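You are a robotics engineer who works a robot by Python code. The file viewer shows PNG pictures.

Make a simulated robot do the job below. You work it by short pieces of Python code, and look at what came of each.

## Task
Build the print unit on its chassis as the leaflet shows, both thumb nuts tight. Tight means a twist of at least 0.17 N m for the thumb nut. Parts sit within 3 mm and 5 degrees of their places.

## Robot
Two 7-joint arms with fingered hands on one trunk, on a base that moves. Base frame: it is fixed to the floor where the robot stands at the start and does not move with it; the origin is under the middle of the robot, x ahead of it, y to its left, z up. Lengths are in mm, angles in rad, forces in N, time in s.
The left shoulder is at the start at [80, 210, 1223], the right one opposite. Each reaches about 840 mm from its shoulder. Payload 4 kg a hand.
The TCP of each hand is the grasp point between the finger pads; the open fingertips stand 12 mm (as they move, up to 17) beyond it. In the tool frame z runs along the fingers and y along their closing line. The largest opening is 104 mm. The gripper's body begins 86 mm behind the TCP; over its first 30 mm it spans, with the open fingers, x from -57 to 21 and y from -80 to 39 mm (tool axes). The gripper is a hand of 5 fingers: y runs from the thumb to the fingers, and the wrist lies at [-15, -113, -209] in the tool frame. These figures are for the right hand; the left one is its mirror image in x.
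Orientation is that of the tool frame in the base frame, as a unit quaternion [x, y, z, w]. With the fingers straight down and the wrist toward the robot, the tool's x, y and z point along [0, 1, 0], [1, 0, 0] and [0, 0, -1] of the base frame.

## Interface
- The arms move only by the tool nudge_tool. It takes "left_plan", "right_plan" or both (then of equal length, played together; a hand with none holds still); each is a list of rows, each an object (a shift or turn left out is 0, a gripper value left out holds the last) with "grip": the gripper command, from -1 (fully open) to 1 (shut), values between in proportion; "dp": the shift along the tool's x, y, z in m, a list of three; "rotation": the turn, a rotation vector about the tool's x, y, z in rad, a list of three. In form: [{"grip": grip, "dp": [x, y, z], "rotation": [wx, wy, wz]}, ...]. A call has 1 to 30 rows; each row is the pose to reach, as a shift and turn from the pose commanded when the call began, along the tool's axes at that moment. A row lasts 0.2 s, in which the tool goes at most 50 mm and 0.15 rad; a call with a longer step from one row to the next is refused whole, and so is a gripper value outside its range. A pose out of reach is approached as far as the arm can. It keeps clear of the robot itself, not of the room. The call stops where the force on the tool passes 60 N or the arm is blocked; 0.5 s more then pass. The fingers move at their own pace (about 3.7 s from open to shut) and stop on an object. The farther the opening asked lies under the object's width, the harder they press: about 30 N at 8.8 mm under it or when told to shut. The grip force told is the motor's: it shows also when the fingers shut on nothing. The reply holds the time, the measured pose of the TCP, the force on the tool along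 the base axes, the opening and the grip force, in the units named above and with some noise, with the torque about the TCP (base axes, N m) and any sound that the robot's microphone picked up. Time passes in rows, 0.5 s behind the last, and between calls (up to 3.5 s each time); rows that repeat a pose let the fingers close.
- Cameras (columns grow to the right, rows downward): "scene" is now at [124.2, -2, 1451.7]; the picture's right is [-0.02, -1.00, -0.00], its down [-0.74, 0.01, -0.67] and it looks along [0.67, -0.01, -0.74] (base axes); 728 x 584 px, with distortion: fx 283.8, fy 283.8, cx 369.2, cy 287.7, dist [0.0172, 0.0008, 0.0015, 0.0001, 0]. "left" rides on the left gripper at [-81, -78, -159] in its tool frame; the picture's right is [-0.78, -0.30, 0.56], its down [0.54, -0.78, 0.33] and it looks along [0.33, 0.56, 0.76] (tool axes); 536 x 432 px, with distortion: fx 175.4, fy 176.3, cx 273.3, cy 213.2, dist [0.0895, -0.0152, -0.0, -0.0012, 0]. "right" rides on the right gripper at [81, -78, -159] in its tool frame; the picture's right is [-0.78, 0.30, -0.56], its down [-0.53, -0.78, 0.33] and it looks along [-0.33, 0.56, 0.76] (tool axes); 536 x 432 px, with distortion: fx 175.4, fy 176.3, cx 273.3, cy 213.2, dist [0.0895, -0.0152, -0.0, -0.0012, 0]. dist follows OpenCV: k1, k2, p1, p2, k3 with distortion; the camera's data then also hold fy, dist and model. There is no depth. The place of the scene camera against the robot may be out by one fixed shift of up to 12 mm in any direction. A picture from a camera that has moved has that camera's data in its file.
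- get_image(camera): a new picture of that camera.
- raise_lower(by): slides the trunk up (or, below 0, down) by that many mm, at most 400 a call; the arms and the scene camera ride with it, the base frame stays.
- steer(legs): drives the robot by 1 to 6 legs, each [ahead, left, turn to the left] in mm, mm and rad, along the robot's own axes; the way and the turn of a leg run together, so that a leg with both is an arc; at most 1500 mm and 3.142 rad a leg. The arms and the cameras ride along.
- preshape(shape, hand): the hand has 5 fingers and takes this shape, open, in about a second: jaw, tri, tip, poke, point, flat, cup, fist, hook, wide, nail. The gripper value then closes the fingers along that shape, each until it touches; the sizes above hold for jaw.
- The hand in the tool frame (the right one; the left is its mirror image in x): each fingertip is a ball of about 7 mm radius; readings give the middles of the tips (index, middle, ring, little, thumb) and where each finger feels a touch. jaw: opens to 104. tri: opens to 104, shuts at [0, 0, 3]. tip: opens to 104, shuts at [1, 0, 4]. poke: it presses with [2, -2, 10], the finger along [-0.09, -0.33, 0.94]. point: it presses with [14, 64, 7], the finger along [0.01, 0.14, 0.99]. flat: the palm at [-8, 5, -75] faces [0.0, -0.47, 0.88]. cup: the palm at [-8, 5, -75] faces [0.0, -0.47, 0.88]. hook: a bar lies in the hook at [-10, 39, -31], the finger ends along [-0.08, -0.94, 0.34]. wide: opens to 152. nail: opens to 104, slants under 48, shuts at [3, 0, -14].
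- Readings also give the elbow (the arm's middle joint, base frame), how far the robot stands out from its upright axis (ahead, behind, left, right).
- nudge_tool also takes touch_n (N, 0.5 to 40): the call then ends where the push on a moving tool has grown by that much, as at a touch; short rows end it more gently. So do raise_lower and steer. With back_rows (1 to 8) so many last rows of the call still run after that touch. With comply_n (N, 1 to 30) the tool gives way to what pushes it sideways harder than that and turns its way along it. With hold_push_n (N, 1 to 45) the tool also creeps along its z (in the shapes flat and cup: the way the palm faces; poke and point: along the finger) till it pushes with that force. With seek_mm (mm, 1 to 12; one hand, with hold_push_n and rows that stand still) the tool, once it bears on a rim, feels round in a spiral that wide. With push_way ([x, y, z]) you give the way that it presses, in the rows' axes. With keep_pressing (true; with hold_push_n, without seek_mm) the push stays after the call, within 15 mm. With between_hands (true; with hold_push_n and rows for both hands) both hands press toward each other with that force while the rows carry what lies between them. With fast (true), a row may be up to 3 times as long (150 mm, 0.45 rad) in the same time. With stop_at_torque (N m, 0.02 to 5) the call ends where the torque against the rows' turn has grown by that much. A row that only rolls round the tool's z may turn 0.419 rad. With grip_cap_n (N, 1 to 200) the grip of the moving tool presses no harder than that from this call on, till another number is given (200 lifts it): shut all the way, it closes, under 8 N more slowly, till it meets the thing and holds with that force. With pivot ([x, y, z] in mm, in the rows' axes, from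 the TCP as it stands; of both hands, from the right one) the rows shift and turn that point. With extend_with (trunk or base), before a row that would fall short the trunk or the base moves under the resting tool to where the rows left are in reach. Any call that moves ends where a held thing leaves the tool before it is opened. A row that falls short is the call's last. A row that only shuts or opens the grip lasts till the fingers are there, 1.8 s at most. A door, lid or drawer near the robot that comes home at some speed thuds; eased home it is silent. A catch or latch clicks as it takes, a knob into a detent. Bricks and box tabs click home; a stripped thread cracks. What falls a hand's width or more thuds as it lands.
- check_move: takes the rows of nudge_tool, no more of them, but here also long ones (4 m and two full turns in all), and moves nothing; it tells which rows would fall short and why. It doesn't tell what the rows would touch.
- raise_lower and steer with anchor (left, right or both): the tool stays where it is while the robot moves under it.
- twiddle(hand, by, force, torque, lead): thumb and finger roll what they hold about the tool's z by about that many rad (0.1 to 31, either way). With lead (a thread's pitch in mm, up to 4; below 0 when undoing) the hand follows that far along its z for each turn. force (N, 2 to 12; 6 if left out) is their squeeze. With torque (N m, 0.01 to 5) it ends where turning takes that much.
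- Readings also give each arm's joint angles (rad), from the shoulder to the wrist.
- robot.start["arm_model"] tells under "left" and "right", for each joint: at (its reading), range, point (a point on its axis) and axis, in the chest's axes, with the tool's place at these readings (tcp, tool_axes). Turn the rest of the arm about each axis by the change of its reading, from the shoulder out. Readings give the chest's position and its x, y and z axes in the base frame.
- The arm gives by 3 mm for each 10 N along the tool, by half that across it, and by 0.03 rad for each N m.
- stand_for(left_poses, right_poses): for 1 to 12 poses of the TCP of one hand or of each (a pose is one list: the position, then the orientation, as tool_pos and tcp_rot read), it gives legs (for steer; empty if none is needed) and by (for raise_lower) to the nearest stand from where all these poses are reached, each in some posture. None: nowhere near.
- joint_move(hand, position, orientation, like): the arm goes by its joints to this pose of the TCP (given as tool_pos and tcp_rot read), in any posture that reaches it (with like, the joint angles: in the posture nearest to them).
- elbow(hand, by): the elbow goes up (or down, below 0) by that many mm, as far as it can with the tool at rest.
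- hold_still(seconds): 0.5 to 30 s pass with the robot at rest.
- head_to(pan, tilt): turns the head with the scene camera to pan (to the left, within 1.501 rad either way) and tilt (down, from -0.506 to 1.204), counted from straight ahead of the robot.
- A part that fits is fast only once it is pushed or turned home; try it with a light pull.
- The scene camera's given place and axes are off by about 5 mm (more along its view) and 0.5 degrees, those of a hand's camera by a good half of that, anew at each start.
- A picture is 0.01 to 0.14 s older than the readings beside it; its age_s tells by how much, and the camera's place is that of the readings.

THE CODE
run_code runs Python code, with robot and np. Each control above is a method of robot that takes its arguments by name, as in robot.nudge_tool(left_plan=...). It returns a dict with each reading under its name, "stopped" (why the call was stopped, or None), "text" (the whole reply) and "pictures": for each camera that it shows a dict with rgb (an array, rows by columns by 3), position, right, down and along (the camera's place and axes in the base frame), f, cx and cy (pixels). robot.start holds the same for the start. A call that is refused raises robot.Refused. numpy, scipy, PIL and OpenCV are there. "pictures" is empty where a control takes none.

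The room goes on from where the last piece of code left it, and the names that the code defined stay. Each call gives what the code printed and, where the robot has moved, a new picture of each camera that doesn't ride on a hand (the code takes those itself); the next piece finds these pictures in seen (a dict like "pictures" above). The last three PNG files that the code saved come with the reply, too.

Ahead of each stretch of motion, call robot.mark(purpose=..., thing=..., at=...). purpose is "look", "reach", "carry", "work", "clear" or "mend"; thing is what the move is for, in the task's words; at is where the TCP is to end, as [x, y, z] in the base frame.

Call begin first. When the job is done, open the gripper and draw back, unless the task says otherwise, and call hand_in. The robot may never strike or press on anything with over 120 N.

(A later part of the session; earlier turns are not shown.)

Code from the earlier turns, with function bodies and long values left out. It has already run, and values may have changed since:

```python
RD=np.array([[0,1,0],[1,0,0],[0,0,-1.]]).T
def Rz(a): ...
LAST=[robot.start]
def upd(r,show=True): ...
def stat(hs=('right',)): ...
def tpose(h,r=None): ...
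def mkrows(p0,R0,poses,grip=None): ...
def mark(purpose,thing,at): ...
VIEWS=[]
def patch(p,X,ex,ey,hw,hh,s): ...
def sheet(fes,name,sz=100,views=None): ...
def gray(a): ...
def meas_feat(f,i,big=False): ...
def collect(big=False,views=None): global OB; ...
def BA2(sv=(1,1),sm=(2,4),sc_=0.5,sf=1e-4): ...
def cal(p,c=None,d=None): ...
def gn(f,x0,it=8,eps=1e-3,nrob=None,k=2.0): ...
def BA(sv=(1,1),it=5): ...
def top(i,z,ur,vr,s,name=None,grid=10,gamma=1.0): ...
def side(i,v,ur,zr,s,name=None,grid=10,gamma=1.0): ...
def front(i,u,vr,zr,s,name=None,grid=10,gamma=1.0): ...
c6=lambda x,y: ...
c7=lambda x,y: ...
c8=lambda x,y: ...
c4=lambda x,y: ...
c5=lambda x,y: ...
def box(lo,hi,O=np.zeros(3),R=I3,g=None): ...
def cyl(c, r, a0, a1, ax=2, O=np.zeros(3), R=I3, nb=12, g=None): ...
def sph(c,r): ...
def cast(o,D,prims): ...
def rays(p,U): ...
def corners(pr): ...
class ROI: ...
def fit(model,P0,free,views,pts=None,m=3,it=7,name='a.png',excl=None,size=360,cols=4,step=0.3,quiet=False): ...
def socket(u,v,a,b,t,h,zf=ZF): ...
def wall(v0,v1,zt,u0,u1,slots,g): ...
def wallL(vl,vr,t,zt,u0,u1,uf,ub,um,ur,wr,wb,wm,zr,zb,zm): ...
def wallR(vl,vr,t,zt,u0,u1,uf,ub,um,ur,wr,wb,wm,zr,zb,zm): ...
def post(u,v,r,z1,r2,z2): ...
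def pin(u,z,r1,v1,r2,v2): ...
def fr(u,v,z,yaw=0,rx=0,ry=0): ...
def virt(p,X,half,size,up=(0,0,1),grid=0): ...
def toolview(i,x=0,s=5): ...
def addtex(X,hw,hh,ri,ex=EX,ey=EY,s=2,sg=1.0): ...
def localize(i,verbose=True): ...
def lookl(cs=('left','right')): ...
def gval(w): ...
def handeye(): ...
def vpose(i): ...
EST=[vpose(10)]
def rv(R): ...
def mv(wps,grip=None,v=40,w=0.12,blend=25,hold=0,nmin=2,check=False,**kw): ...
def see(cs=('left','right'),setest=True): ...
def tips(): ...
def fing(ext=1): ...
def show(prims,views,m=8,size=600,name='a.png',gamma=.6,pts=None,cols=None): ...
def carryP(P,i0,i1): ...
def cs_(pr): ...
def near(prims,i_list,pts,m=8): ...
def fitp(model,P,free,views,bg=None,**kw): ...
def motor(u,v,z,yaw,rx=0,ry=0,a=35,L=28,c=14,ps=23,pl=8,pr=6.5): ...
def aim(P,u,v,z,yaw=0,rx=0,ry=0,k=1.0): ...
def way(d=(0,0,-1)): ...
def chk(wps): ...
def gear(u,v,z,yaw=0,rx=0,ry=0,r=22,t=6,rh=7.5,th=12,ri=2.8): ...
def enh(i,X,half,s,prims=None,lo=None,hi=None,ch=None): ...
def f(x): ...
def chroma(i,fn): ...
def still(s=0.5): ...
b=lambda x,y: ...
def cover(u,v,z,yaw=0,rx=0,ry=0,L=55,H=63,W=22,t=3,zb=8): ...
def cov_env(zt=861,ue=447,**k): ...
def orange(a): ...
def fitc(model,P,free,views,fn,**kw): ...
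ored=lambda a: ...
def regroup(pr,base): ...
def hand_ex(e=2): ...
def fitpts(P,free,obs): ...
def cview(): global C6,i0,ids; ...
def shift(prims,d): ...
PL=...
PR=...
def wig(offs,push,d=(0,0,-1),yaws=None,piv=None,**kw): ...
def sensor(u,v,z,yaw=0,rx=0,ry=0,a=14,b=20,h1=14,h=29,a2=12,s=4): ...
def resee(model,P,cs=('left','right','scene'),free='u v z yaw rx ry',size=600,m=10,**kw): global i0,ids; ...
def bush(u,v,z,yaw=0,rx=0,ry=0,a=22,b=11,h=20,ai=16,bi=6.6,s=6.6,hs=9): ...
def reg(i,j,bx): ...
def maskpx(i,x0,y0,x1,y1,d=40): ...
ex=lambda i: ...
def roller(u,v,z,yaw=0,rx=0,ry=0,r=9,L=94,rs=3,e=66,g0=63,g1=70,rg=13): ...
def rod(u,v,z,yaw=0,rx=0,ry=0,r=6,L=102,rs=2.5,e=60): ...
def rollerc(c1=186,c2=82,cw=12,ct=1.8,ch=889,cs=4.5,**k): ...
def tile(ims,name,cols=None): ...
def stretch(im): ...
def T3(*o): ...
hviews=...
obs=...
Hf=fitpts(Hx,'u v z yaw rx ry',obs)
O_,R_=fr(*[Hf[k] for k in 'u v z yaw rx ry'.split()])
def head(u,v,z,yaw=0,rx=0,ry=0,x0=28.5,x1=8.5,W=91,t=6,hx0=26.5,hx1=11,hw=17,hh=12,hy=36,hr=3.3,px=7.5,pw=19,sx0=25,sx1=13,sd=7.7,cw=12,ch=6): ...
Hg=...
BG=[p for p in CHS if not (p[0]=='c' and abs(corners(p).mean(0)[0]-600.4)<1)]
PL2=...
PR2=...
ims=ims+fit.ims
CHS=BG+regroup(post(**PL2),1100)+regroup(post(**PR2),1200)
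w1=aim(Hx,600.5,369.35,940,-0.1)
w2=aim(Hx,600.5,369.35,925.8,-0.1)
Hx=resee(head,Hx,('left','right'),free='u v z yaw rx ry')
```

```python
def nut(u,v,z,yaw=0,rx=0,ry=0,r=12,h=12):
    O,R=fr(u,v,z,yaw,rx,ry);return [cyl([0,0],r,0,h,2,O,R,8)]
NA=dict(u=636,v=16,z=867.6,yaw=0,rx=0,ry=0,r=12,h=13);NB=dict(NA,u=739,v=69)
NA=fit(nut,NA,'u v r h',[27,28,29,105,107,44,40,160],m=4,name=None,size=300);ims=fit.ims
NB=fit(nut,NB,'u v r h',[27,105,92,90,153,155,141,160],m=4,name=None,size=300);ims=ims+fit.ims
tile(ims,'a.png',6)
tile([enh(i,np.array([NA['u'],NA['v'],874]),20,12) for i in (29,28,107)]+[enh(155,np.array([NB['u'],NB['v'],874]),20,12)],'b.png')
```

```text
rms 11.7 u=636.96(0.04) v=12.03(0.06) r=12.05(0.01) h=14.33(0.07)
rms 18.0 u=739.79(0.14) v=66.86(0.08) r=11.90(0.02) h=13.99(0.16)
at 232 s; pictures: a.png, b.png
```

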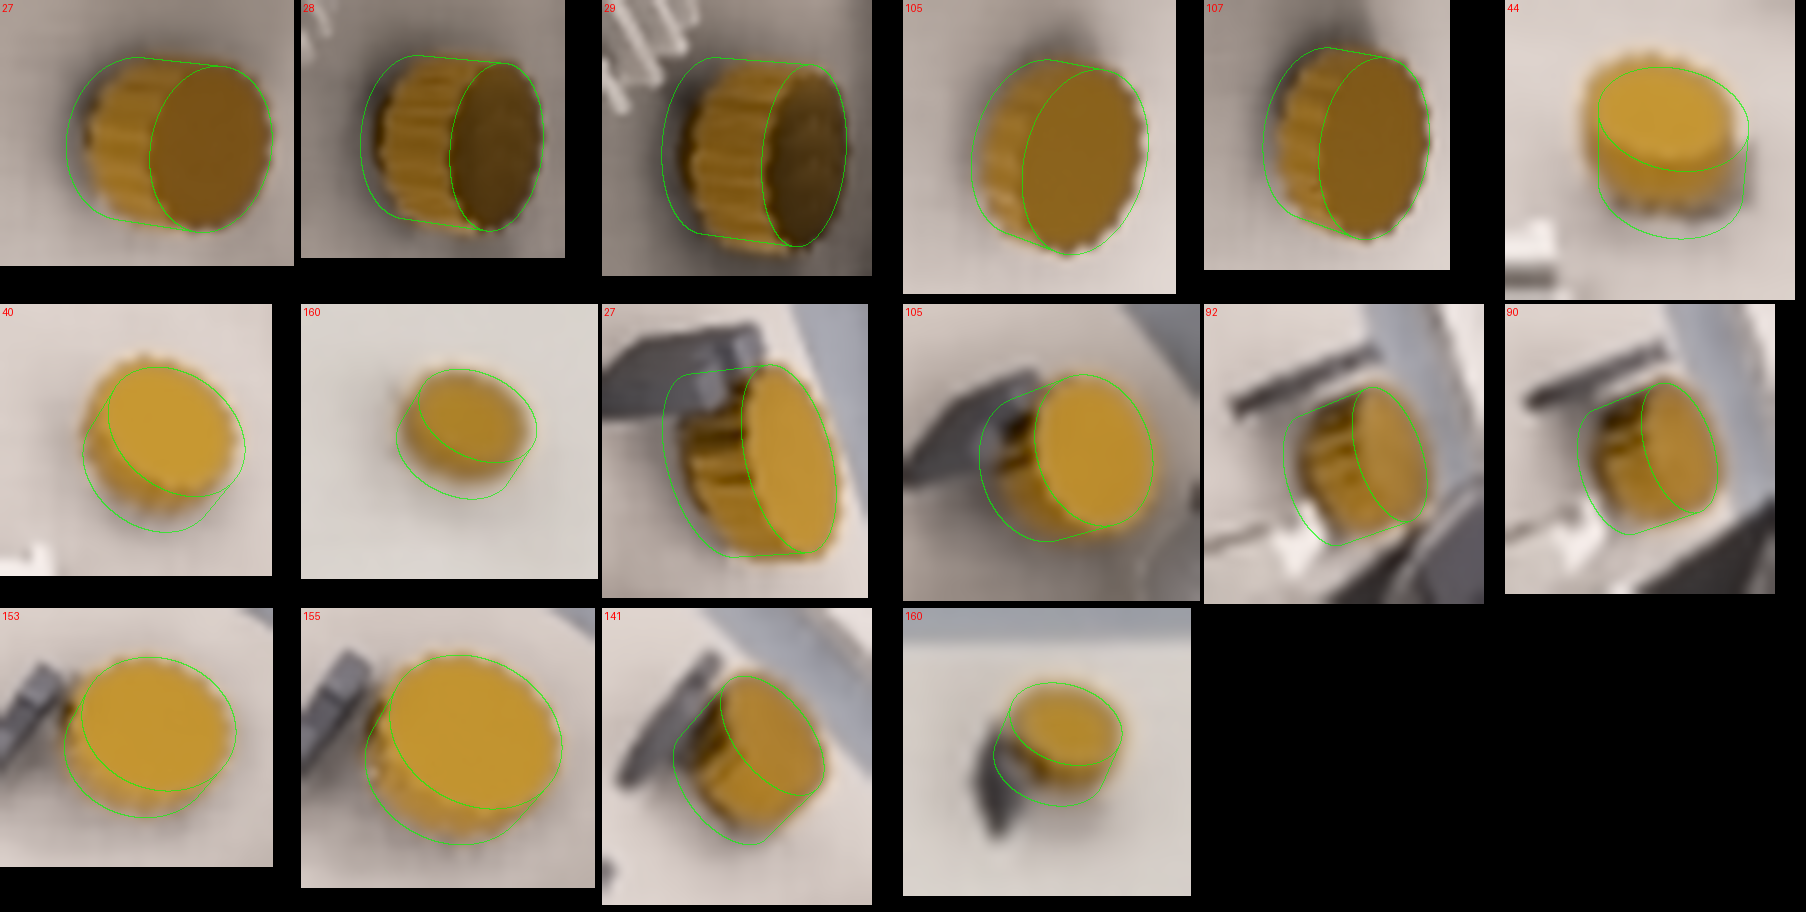

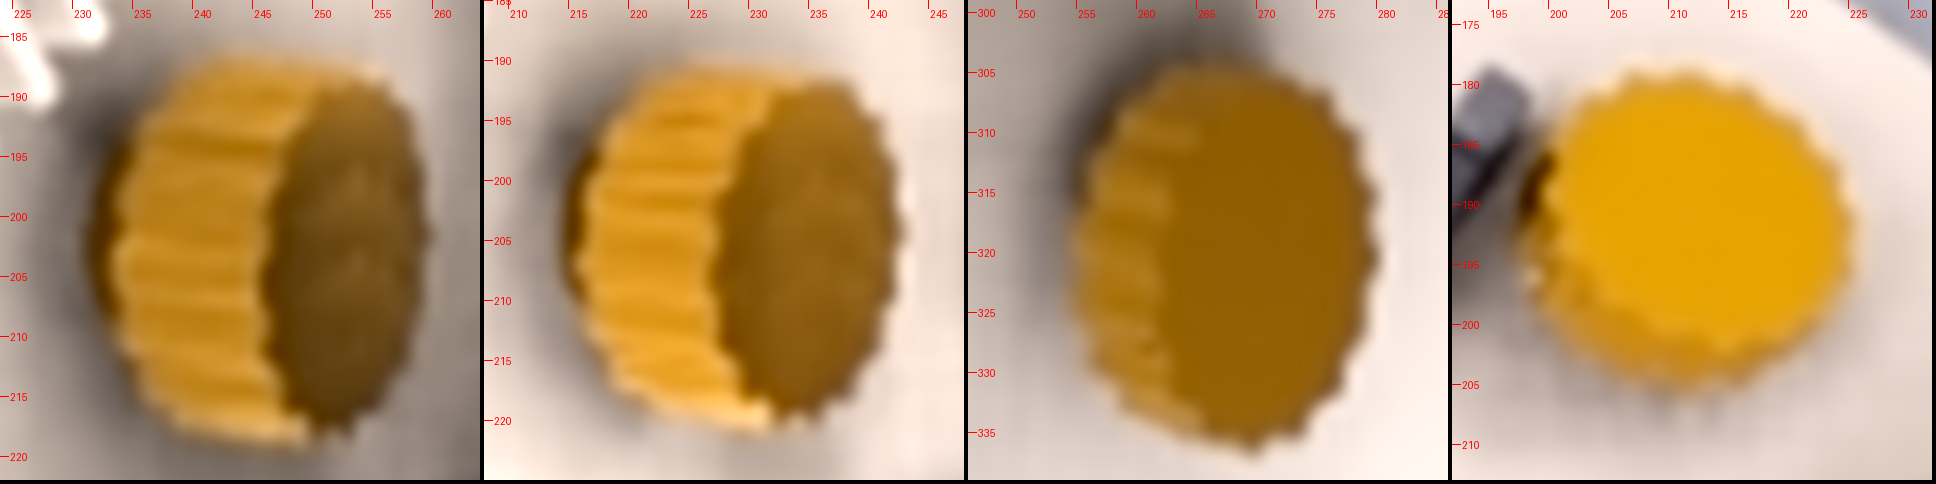

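```python
def nut(u,v,z,yaw=0,rx=0,ry=0,r=12,h=16,hc=6,rc=8):
    O,R=fr(u,v,z,yaw,rx,ry);return [cyl([0,0],r,hc,h,2,O,R,8),cyl([0,0],rc,0,hc,2,O,R,2)]
NA=dict(u=636,v=14,z=867.6,yaw=0,rx=0,ry=0,r=12,h=16,hc=6,rc=8);NB=dict(NA,u=739,v=67.5)
NA=fit(nut,NA,'u v r h hc rc',[27,28,29,105,107,44,40,160],m=4,name=None,size=300,it=14);ims=fit.ims
NB=fit(nut,dict(NA,u=739,v=67.5),'u v r h hc',[27,105,92,90,153,155,141,160],m=4,name=None,size=300,it=14);ims=ims+fit.ims
tile(ims,'a.png',6)
tile([top(i,883,(705,765),(45,105),8,grid=5) for i in (153,105,160)],'b.png')
```

```text
rms 8.7 u=636.34(0.04) v=13.39(0.05) r=11.94(0.01) h=15.24(0.05) hc=5.28(0.08) rc=9.89(0.08)
rms 16.3 u=737.71(0.11) v=67.11(0.06) r=11.73(0.06) h=15.79(0.11) hc=5.15(0.21)
at 232 s; pictures: a.png, b.png
```

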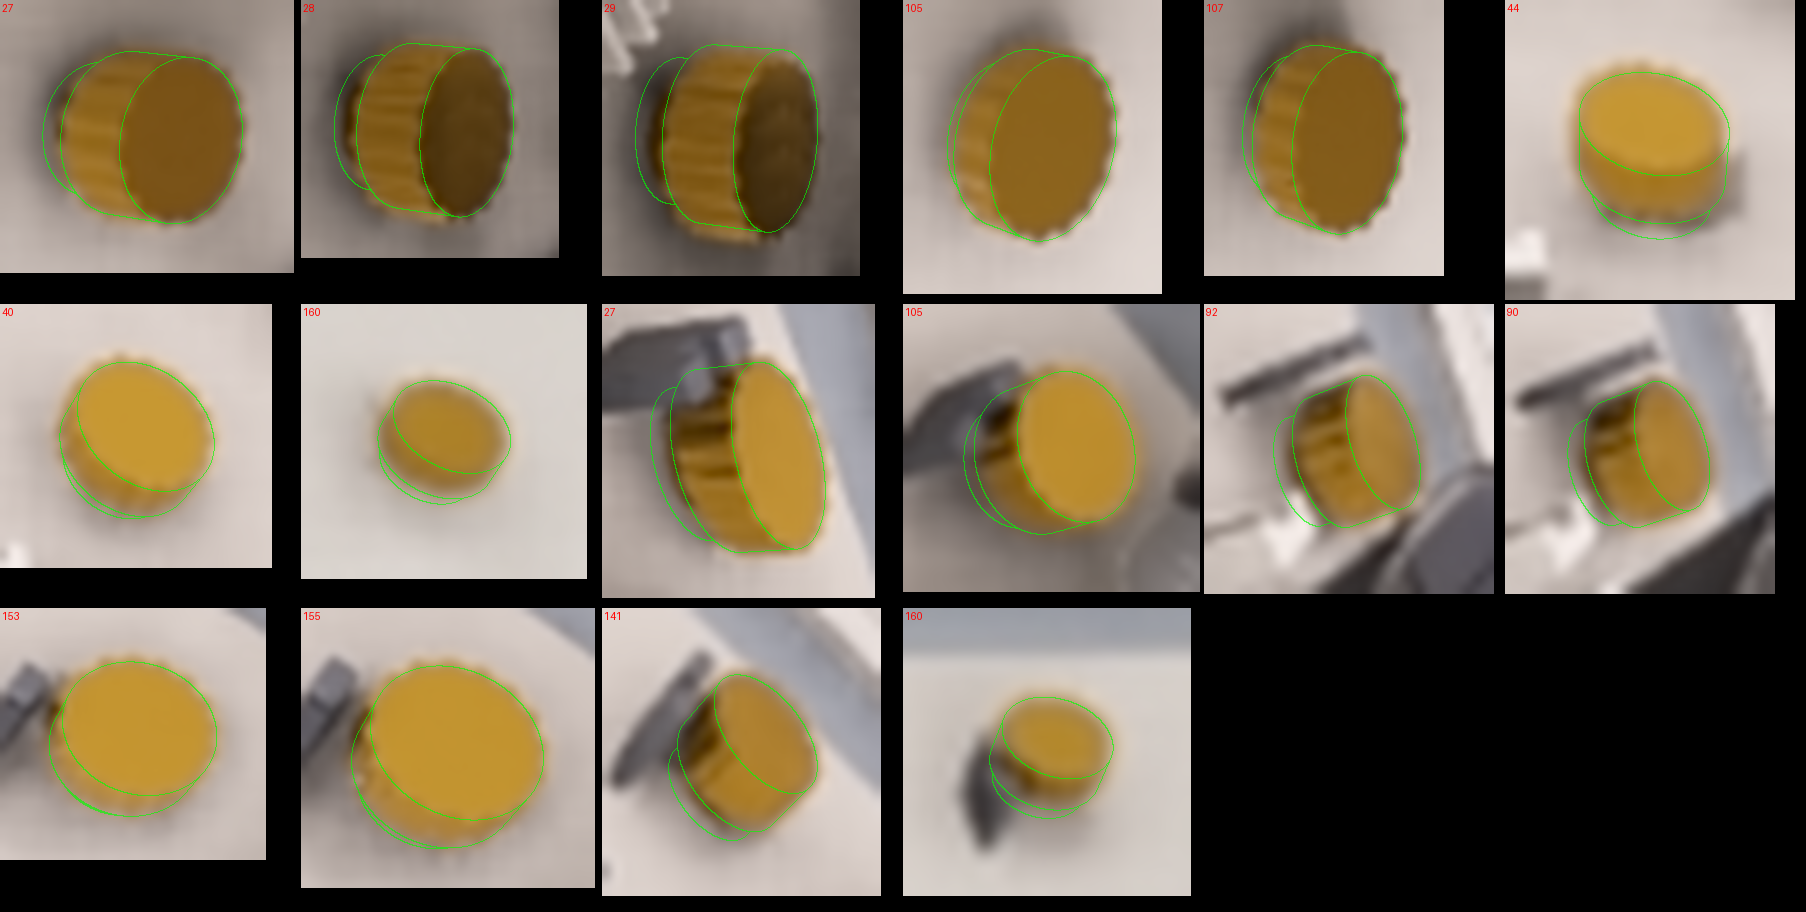

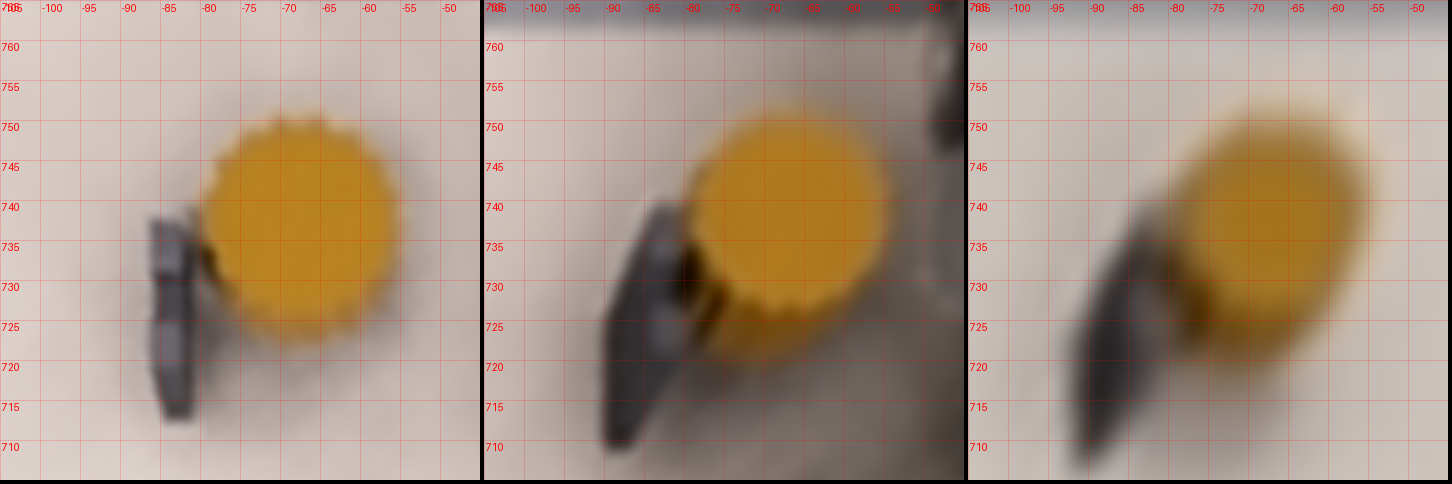

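```python
NA.update(rc=7.5,h=15.3,hc=5.3,r=11.95);NB=dict(NA,u=738.3,v=67.1)
p0,R0=EST[0];HEAD=dict(Hx)
mark('clear','print head',p0+[0,0,36])
r=mv(None,gval(45),hold=0)
if LAST[0]['right_grip_force']<1:
    Rg=RD;pg=np.array([NA['u'],NA['v'],867.6+10.8+3.6]);pre=pg+[0,0,36]
    wps=[(p0+[0,0,42],R0),(np.array([610,200,970.]),Rg),(pre+[0,0,14],Rg),(pre,Rg)]
    if chk(wps+[(pg,Rg)]):
        mark('reach','thumb nut',pg)
        r=mv(wps,None,v=36)
        upd(robot.preshape(shape='tip',hand='right'));print(LAST[0]['right_fingertips'])
        ids=see(('left','right','scene'))
        HEAD=fitp(head,HEAD,'u v z yaw rx ry',[ids[0],ids[2]],name=None,size=500);ims=fit.ims
        Nf=fit(nut,NA,'u v',[ids[1]],excl=hand_ex(2),m=4,name=None,size=400)
        tile(ims+fit.ims,'a.png')
```

```text
right T [592.6 369.3 932.6] rot [0.1 0.2 0.3] F [-0.3  1.  -0.4] M [ 0.   -0.01  0.03] w 44.2 g 0.0 stop None t 233.1
    {'left_mean force': [0.09, -0.1, -0.33], 'right_mean force': [-0.11, 0.35, 0.18]}
    read-aim [-0.3  0.1 -0.2] [-0.04 -0.01  0.06]
every row is in reach
right T [636.2  13.5 916.3] rot [ 0.4 -0.3 -0.2] F [-0.6 -0.3  0. ] M [-0.01 -0.01 -0.01] w 44.3 g 0.0 stop None t 236.6
    read-aim [-0.1  0.1 -1.7] [ 0.35 -0.3  -0.19]
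right T [636.1  13.6 916.3] rot [ 0.4 -0.3 -0.2] F [ 0.6  0.  -0.4] M [-0.03  0.   -0.02] w 103.2 g 0.1 stop None t 237.5
[[1.3, 58.2, 2.3], [-8.7, -4.0, -44.8], [-24.7, -7.1, -56.2], [-35.8, -9.2, -62.0], [0.1, -58.7, 2.9]]
views [(163, 'left'), (164, 'right'), (165, 'scene')]
loc 163 left 18 chi 1.3 [-1.2  -1.3   0.33 -1.08  0.51 -0.51] [0.16 0.12 0.15]
loc 164 right 6 chi 1.3 [-0.47 -0.34  0.75  0.47  0.05  0.48] [0.21 0.23 0.19]
loc 165 scene 21 chi 1.2 [-0.04 -0.13  0.07  0.07 -0.06  0.33] [0.27 0.33 0.41]
vis pose [635.73  13.37 916.74] vis-aim [-0.6  -0.02 -1.26] [ 0.21 -0.32 -0.23]
rms 19.6 u=600.77(0.02) v=368.77(0.07) z=926.34(0.06) yaw=-0.10(0.04) rx=-0.18(0.05) ry=-0.85(0.06)
rms 4.7 u=635.77(0.06) v=14.20(0.06)
at 238 s; pictures: scene, a.png
```

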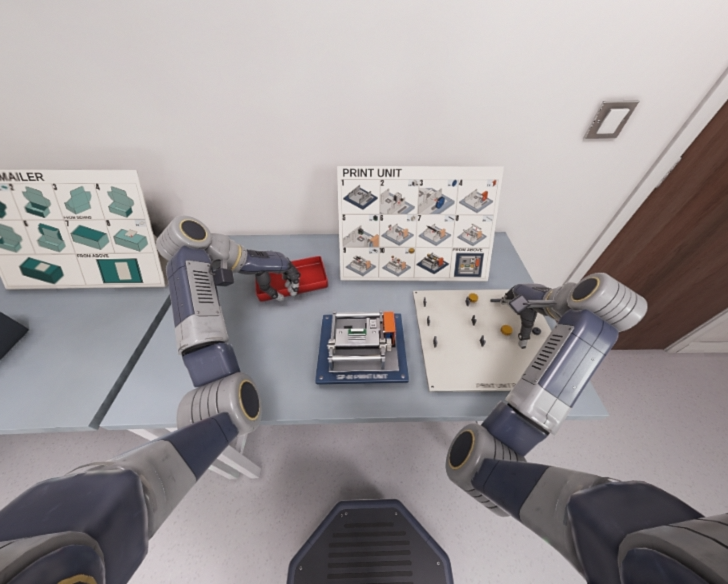

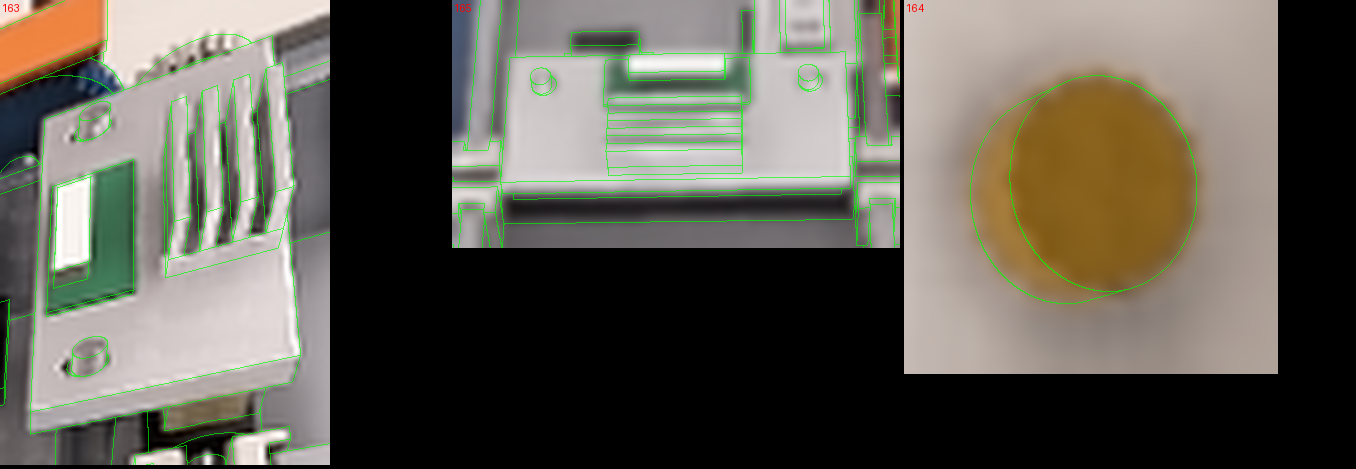

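```python
CHS=CHS+regroup(head(**HEAD),1300)
NA.update(u=635.9,v=14.0)
pg=np.array([NA['u'],NA['v']-.3,867.6+10.8+3.6])
r=mv([(pg,Rg)],gval(36),v=3.2,touch_n=3)
ids=see(('right',));print(tips()[[0,4]]);print(pg-EST[0][0])
if not r['stopped']:
    r=mv([(pg,Rg)],1,hold=6,grip_cap_n=10);print(r['right_touch'],r['right_fingertips'])
    ids=see(('right','scene'));i0=ids[0];print(tips()[[0,4]])
    Nx=fit(nut,NA,'u v',ids,excl=hand_ex(2),m=4,size=400)
```

```text
right T [636.4  14.4 882.2] rot [0.  0.  0.4] F [ 0.3 -0.6 -0.4] M [-0.04  0.01  0.02] w 36.7 g 0.2 stop None t 240.4
    read-aim [0.5 0.7 0.2] [-0.   -0.    0.39]
views [(166, 'right')]
loc 166 right 2 chi 0.6 [ 1.02 -0.01  0.97 -0.1  -0.44  0.05] [0.47 0.26 0.32]
vis pose [636.77  14.44 882.07] vis-aim [0.87 0.74 0.07] [-0.15  0.04  0.41]
[[662.07   14.106 878.049]
 [611.069  14.248 879.085]]
[-0.87  -0.737 -0.066]
right T [635.8  13.4 882.7] rot [ 0.   0.  -0.1] F [-0.  -0.4  0.5] M [ 0.01  0.   -0.01] w 21.8 g 10.0 stop None t 242.5
    {'left_mean force': [-0.22, -0.03, 0.37], 'right_mean force': [-0.02, -0.22, -0.02], 'right_touch': [[0.7, 12.5, 4.2], None, None, None, [0.5, -10.5, 3.5]]}
    read-aim [-0.1 -0.3  0.7] [-0.  -0.  -0.1]
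[[0.7, 12.5, 4.2], None, None, None, [0.5, -10.5, 3.5]] [[1.1, 16.9, 3.4], [-8.7, -3.6, -56.3], [-25.0, -7.1, -63.8], [-36.2, -5.5, -69.7], [0.1, -16.3, 2.2]]
views [(167, 'right'), (168, 'scene')]
loc 167 right 2 chi 0.7 [ 0.97  0.63  1.09  0.01 -0.45  0.22] [0.47 0.26 0.32]
loc 168 scene 22 chi 1.1 [-0.03 -0.09  0.    0.09 -0.09  0.19] [0.27 0.32 0.41]
vis pose [635.27  13.75 882.43] vis-aim [-0.63  0.05  0.43] [-0.03  0.25 -0.22]
[[652.154  14.781 878.954]
 [618.956  13.908 880.302]]
rms 4.1 u=635.81(0.13) v=14.02(0.07)
at 242 s; pictures: scene, a.png
```

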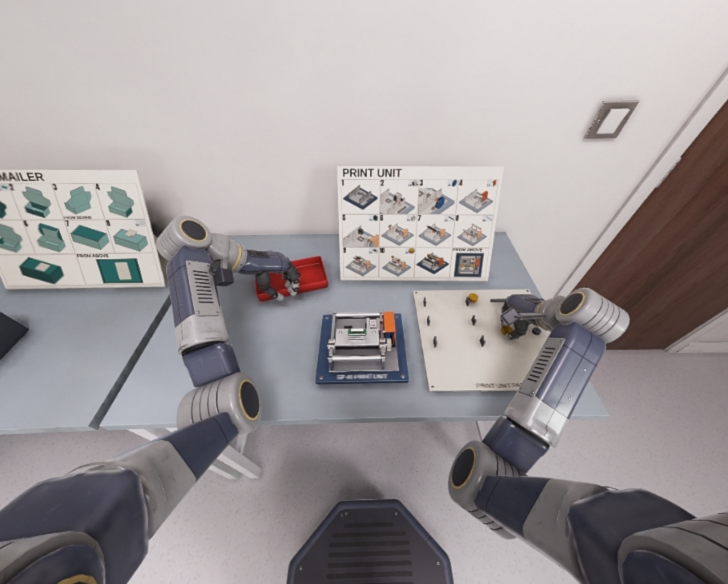

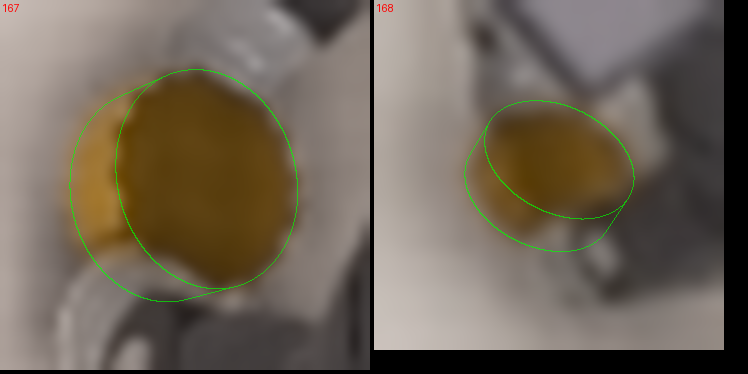

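```python
Nx=dict(NA,u=635.8,v=14.0)
pa,Ra=aim(Nx,600.55,405.3,942,15)
p0,R0=EST[0]
wps=[(p0+[0,0,25],R0),(p0+[-5,90,88],R0),(pa+[0,-14,14],Ra),(pa,Ra)]
ok=chk(wps+[(pa-[0,0,9],Ra)])
chk(wps+[(pa-[0,0,9],Rz(-a)@Ra) for a in (0,20,40,60,80,100)])
if ok:
    mark('carry','thumb nut',pa-[0,0,7])
    r=mv(wps,v=30);print(r['right_fingertips'])
    Nx=resee(nut,Nx,('left','right','scene'),free='')
    def nviews(Nx):
        X=np.array([Nx['u'],Nx['v'],Nx['z']+6]);pr=nut(**Nx)+CHS
        hs=[(i,12,20) if VIEWS[i]['cam']=='scene' else (i,24,10) for i in ids]
        tile([enh(i,X,h,s,pr) for i,h,s in hs]+[enh(i,X,h,s) for i,h,s in hs],'a.png',len(ids))
    nviews(Nx)
```

```text
every row is in reach
every row is in reach
right T [599.8 405.2 957.2] rot [ 0.2  0.  15.1] F [ 0.6  0.7 -1.1] M [ 0.01 -0.03  0.  ] w 20.1 g 10.1 stop None t 246.7
    {'right_touch': [[1.7, 13.0, 4.4], None, None, None, [0.7, -11.8, 2.9]]}
    read-aim [-0.3  0.3  0.4] [ 0.25 -0.2   0.28]
[[1.1, 16.9, 3.4], [-8.5, -2.4, -58.9], [-26.2, -3.5, -66.2], [-37.3, -5.5, -69.3], [0.3, -16.0, 2.9]]
views [(169, 'left'), (170, 'right'), (171, 'scene')]
loc 169 left 18 chi 1.2 [ 0.14  0.86  0.95 -0.29 -0.07  1.13] [0.16 0.12 0.15]
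loc 170 right 10 chi 1.8 [ 0.91  0.47 -0.63 -0.1   0.19  0.82] [0.14 0.13 0.24]
loc 171 scene 19 chi 0.8 [ 0.26  0.48 -0.06 -0.28  0.09 -0.37] [0.29 0.35 0.4 ]
vis pose [600.51 404.83 956.25] vis-aim [ 0.41 -0.09 -0.58] [ 0.15 -0.17  0.22]
pred u=601.00 v=405.25 z=941.42 yaw=15.22 rx=0.16 ry=-0.17
at 247 s; pictures: scene, a.png
```

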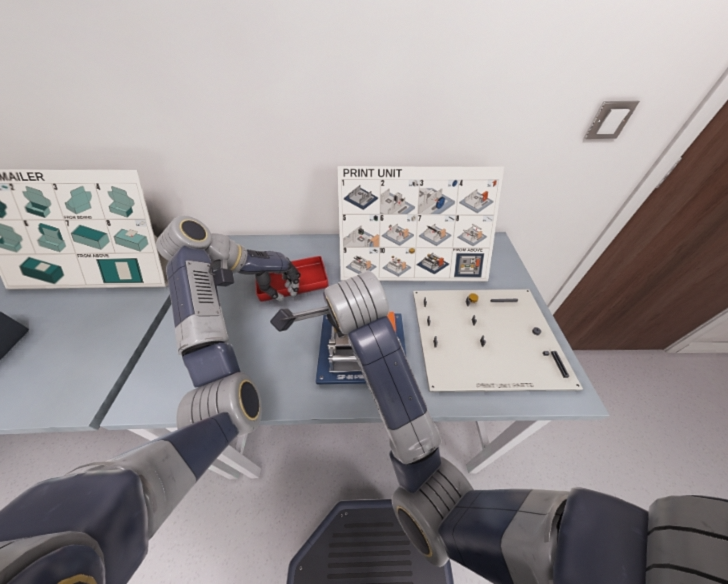

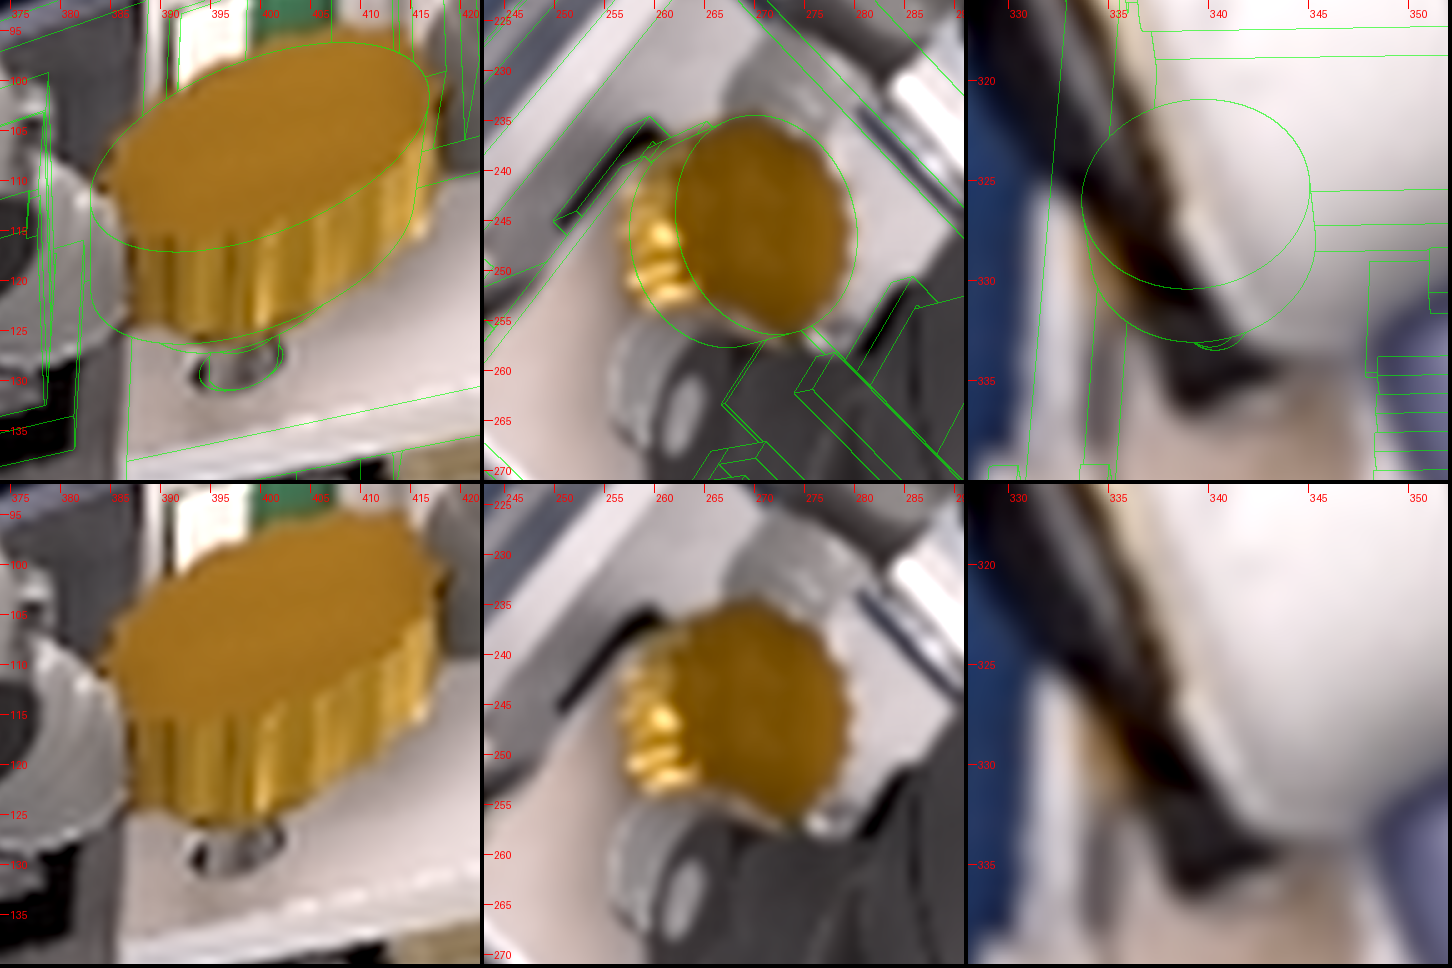

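```python
def nutc(u,v,z,yaw=0,rx=0,ry=0,r=12,h=16,hc=6,rc=8):
    O,R=fr(u,v,z,yaw,rx,ry);m=(h+hc)/2;return [cyl([0,0],r,hc-m,h-m,2,O,R,20),cyl([0,0],rc,-m,hc-m,2,O,R,2)]
def fitnut(Nx,vs,free='u v z rx ry',e=0.5):
    out=[]
    for drx,dry in ((0,0),(2,2),(-2,2),(0,-2)):
        O,R=fr(*[Nx[k] for k in 'u v z yaw rx ry'.split()]);m=(Nx['h']+Nx['hc'])/2;c=O+R[:,2]*m
        if 'rx' not in free and (drx or dry): continue
        P=fitp(nutc,dict(Nx,u=c[0],v=c[1],z=c[2],rx=Nx['rx']+drx,ry=Nx['ry']+dry),free,vs,excl=hand_ex(e) if e is not None else None,m=3,name=None,it=14,step=.5)
        out.append([P[k] for k in 'u v z yaw rx ry'.split()])
    a=np.median(out,0);O,R=fr(*a);O=O-R[:,2]*m
    P=dict(Nx,u=O[0],v=O[1],z=O[2],rx=a[4],ry=a[5]);print('nut',np.round([P[k] for k in 'u v z rx ry'.split()],2));return P
Nf=fitnut(Nx,ids[:2]);nviews(Nf)
```

```text
rms 9.2 u=600.06(0.08) v=405.94(0.18) z=952.95(0.16) rx=-1.27(0.31) ry=-1.30(0.49)
rms 9.3 u=600.01(0.08) v=405.83(0.17) z=952.80(0.16) rx=-0.98(0.32) ry=-0.76(0.49)
rms 9.5 u=599.96(0.08) v=406.07(0.19) z=953.10(0.17) rx=-1.13(0.29) ry=-1.49(0.44)
rms 9.1 u=600.04(0.08) v=406.28(0.19) z=953.36(0.17) rx=-0.15(0.36) ry=-1.24(0.43)
nut [600.25 405.82 942.73  -1.06  -1.27]
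at 247 s; pictures: a.png
```

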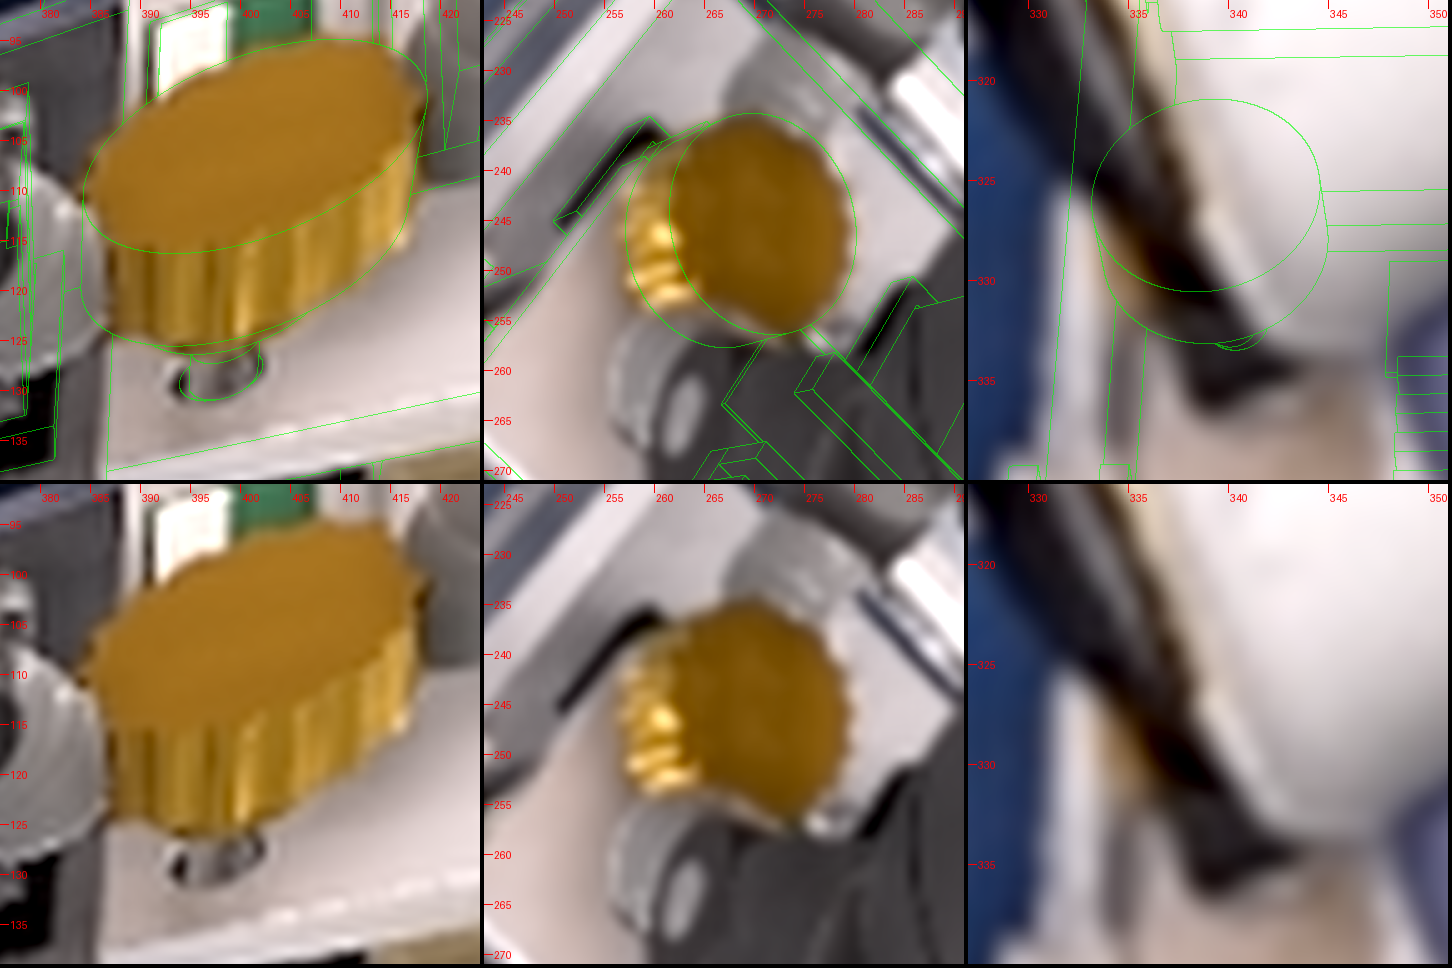

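```python
Nx=dict(Nf,u=600.2,v=405.75,z=942.5,rx=-.5,ry=-.6)
w1=aim(Nx,600.55,405.3,940,Nx['yaw']);w2=aim(Nx,600.55,405.3,932,Nx['yaw'])
r=mv([w1,w2],v=1.0,blend=.5,touch_n=2.5)
Nx=resee(nut,Nx,('left','right'),free='');Nf=fitnut(Nx,ids);nviews(Nf)
```

```text
right T [600.8 403.1 951.4] rot [ 0.5  0.6 15.1] F [ 1.   0.3 -0.1] M [-0.   -0.03 -0.01] w 19.9 g 9.7 stop stopped in row 9 (right hand): the force on the tool changed by as much as was asked; the commanded pose now lies on the row's line, as far along as the tool got t 248.9
    {'right_touch': [[0.0, 13.4, 3.9], None, None, None, [1.5, -10.3, 2.5]], 'stopped in row 9 (right hand)': "the force on the tool changed by as much as was asked; the commanded pose now lies on the row's line, as far along as the tool got"}
    read-aim [-0.2 -1.2  5.7] [-0.13  0.01  0.06]
views [(172, 'left'), (173, 'right')]
loc 172 left 17 chi 1.0 [ 0.14  0.82  0.99 -0.2  -0.12  1.04] [0.16 0.12 0.15]
loc 173 right 11 chi 1.9 [ 1.27  0.61 -1.06 -0.86 -0.45 -0.72] [0.13 0.13 0.21]
vis pose [600.66 403.94 950.7 ] vis-aim [-0.18  0.84 -0.7 ] [ 0.11  0.01 -0.06]
pred u=600.20 v=404.97 z=936.96 yaw=15.22 rx=-0.02 ry=0.02
rms 9.9 u=600.62(0.09) v=404.68(0.16) z=946.53(0.16) rx=-0.87(0.31) ry=0.55(0.27)
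rms 10.0 u=600.98(0.09) v=404.50(0.17) z=946.17(0.17) rx=-1.70(0.34) ry=-0.58(0.43)
rms 10.0 u=600.64(0.09) v=404.27(0.17) z=946.15(0.17) rx=-1.75(0.33) ry=1.93(0.34)
rms 10.1 u=601.27(0.09) v=404.08(0.15) z=945.41(0.14) rx=-5.00(0.29) ry=0.90(0.55)
nut [600.68 404.08 935.87  -1.72   0.72]
at 249 s; pictures: scene, a.png
```

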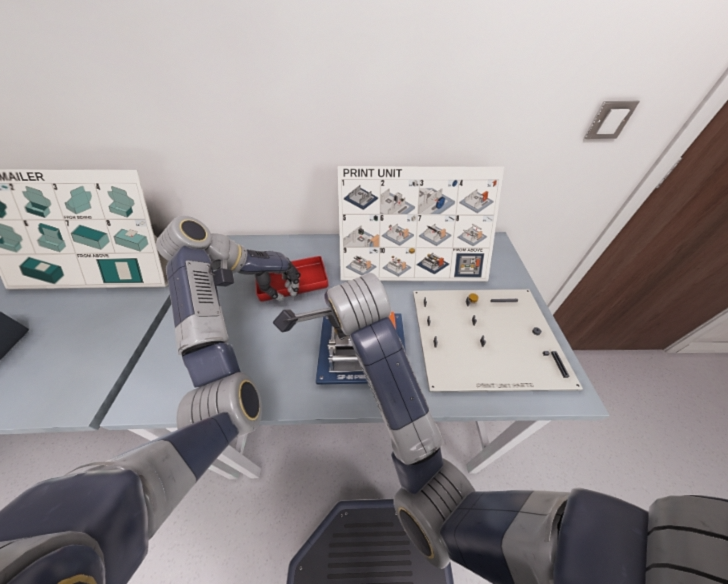

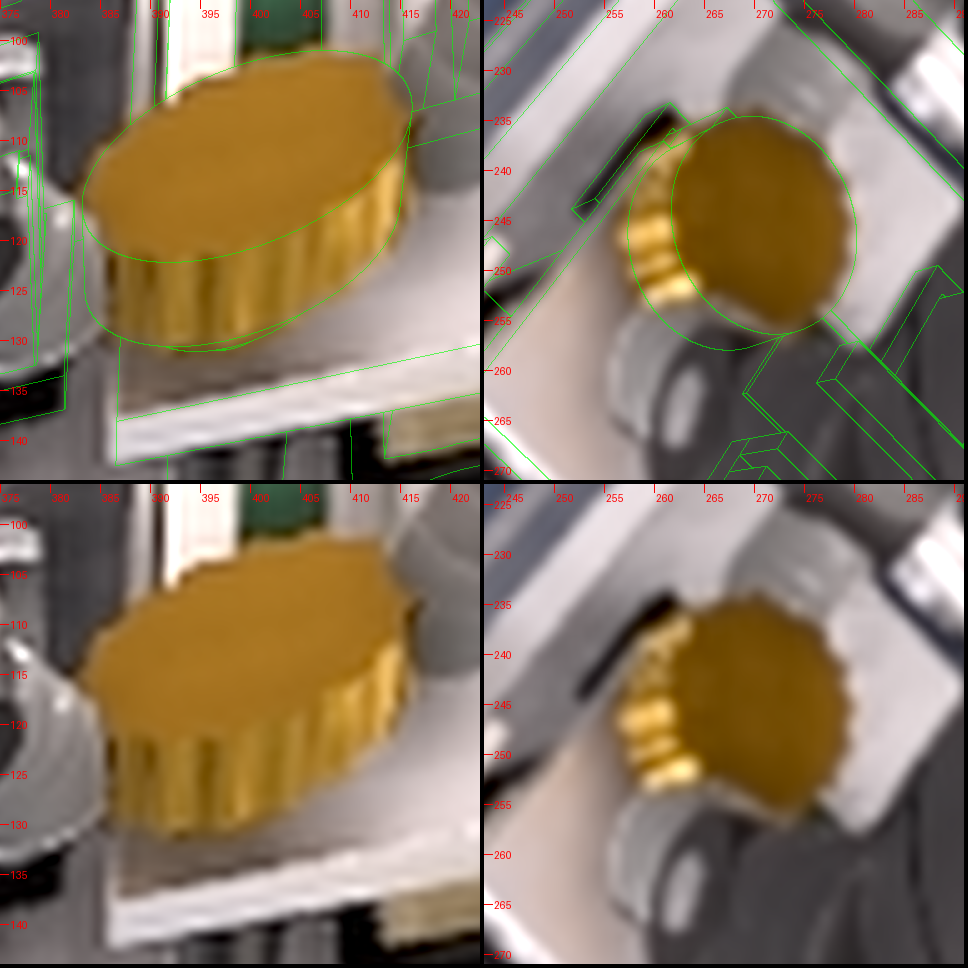

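```python
def turn(Nx,ax,deg,push,n=None,**kw):
    p0,R0=EST[0];c=np.array([Nx['u'],Nx['v'],0]);ax=np.array([ax[0],ax[1],0]);n=n or int(np.ceil(abs(deg)/7.5));z0=tpose('right')[0][2]
    ps=[(ax+Rz(a)@(p0-c),Rz(a)@R0) for a in [0,0,0]+list(np.linspace(0,deg,n+1)[1:])+[deg]]
    r=upd(robot.nudge_tool(right_plan=mkrows(p0,R0,ps),hold_push_n=push,push_way=way(),**kw),False);r.pop("right joints allow a turn about the tool's z of",None);stat()
    EST[0]=tpose('right');print('dz',round(EST[0][0][2]-z0,1));return r
mark('work','thumb nut',EST[0][0]-[0,0,4])
r=turn(Nx,(600.55,405.3),-70,3.5)
Nx=resee(nut,Nx,('left','right','scene'),free='');nviews(Nx)
```

```text
right T [600.  405.6 950.3] rot [  1.1  -0.3 -55.1] F [4.6 2.2 2.5] M [ 0.01 -0.05  0.04] w 21.3 g 10.5 stop None t 251.9
    {'right_touch': [[0.5, 13.4, 4.8], None, None, None, [1.0, -11.0, 2.8]]}
dz -1.1
views [(174, 'left'), (175, 'right'), (176, 'scene')]
loc 174 left 16 chi 0.7 [ 0.16  0.8   1.03 -0.12  0.14  1.22] [0.18 0.12 0.18]
loc 175 right 9 chi 2.0 [ 0.6   1.   -0.66 -1.08  0.96  4.2 ] [0.26 0.18 0.3 ]
loc 176 scene 21 chi 1.7 [-0.19  0.03 -0.15 -0.07 -0.19  0.13] [0.28 0.4  0.41]
vis pose [600.04 405.39 949.34] vis-aim [ 0.03 -0.19 -0.96] [-0.19  0.09  0.22]
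pred u=600.96 v=406.13 z=935.61 yaw=-54.64 rx=-0.19 ry=-0.39
at 252 s; pictures: scene, a.png
```

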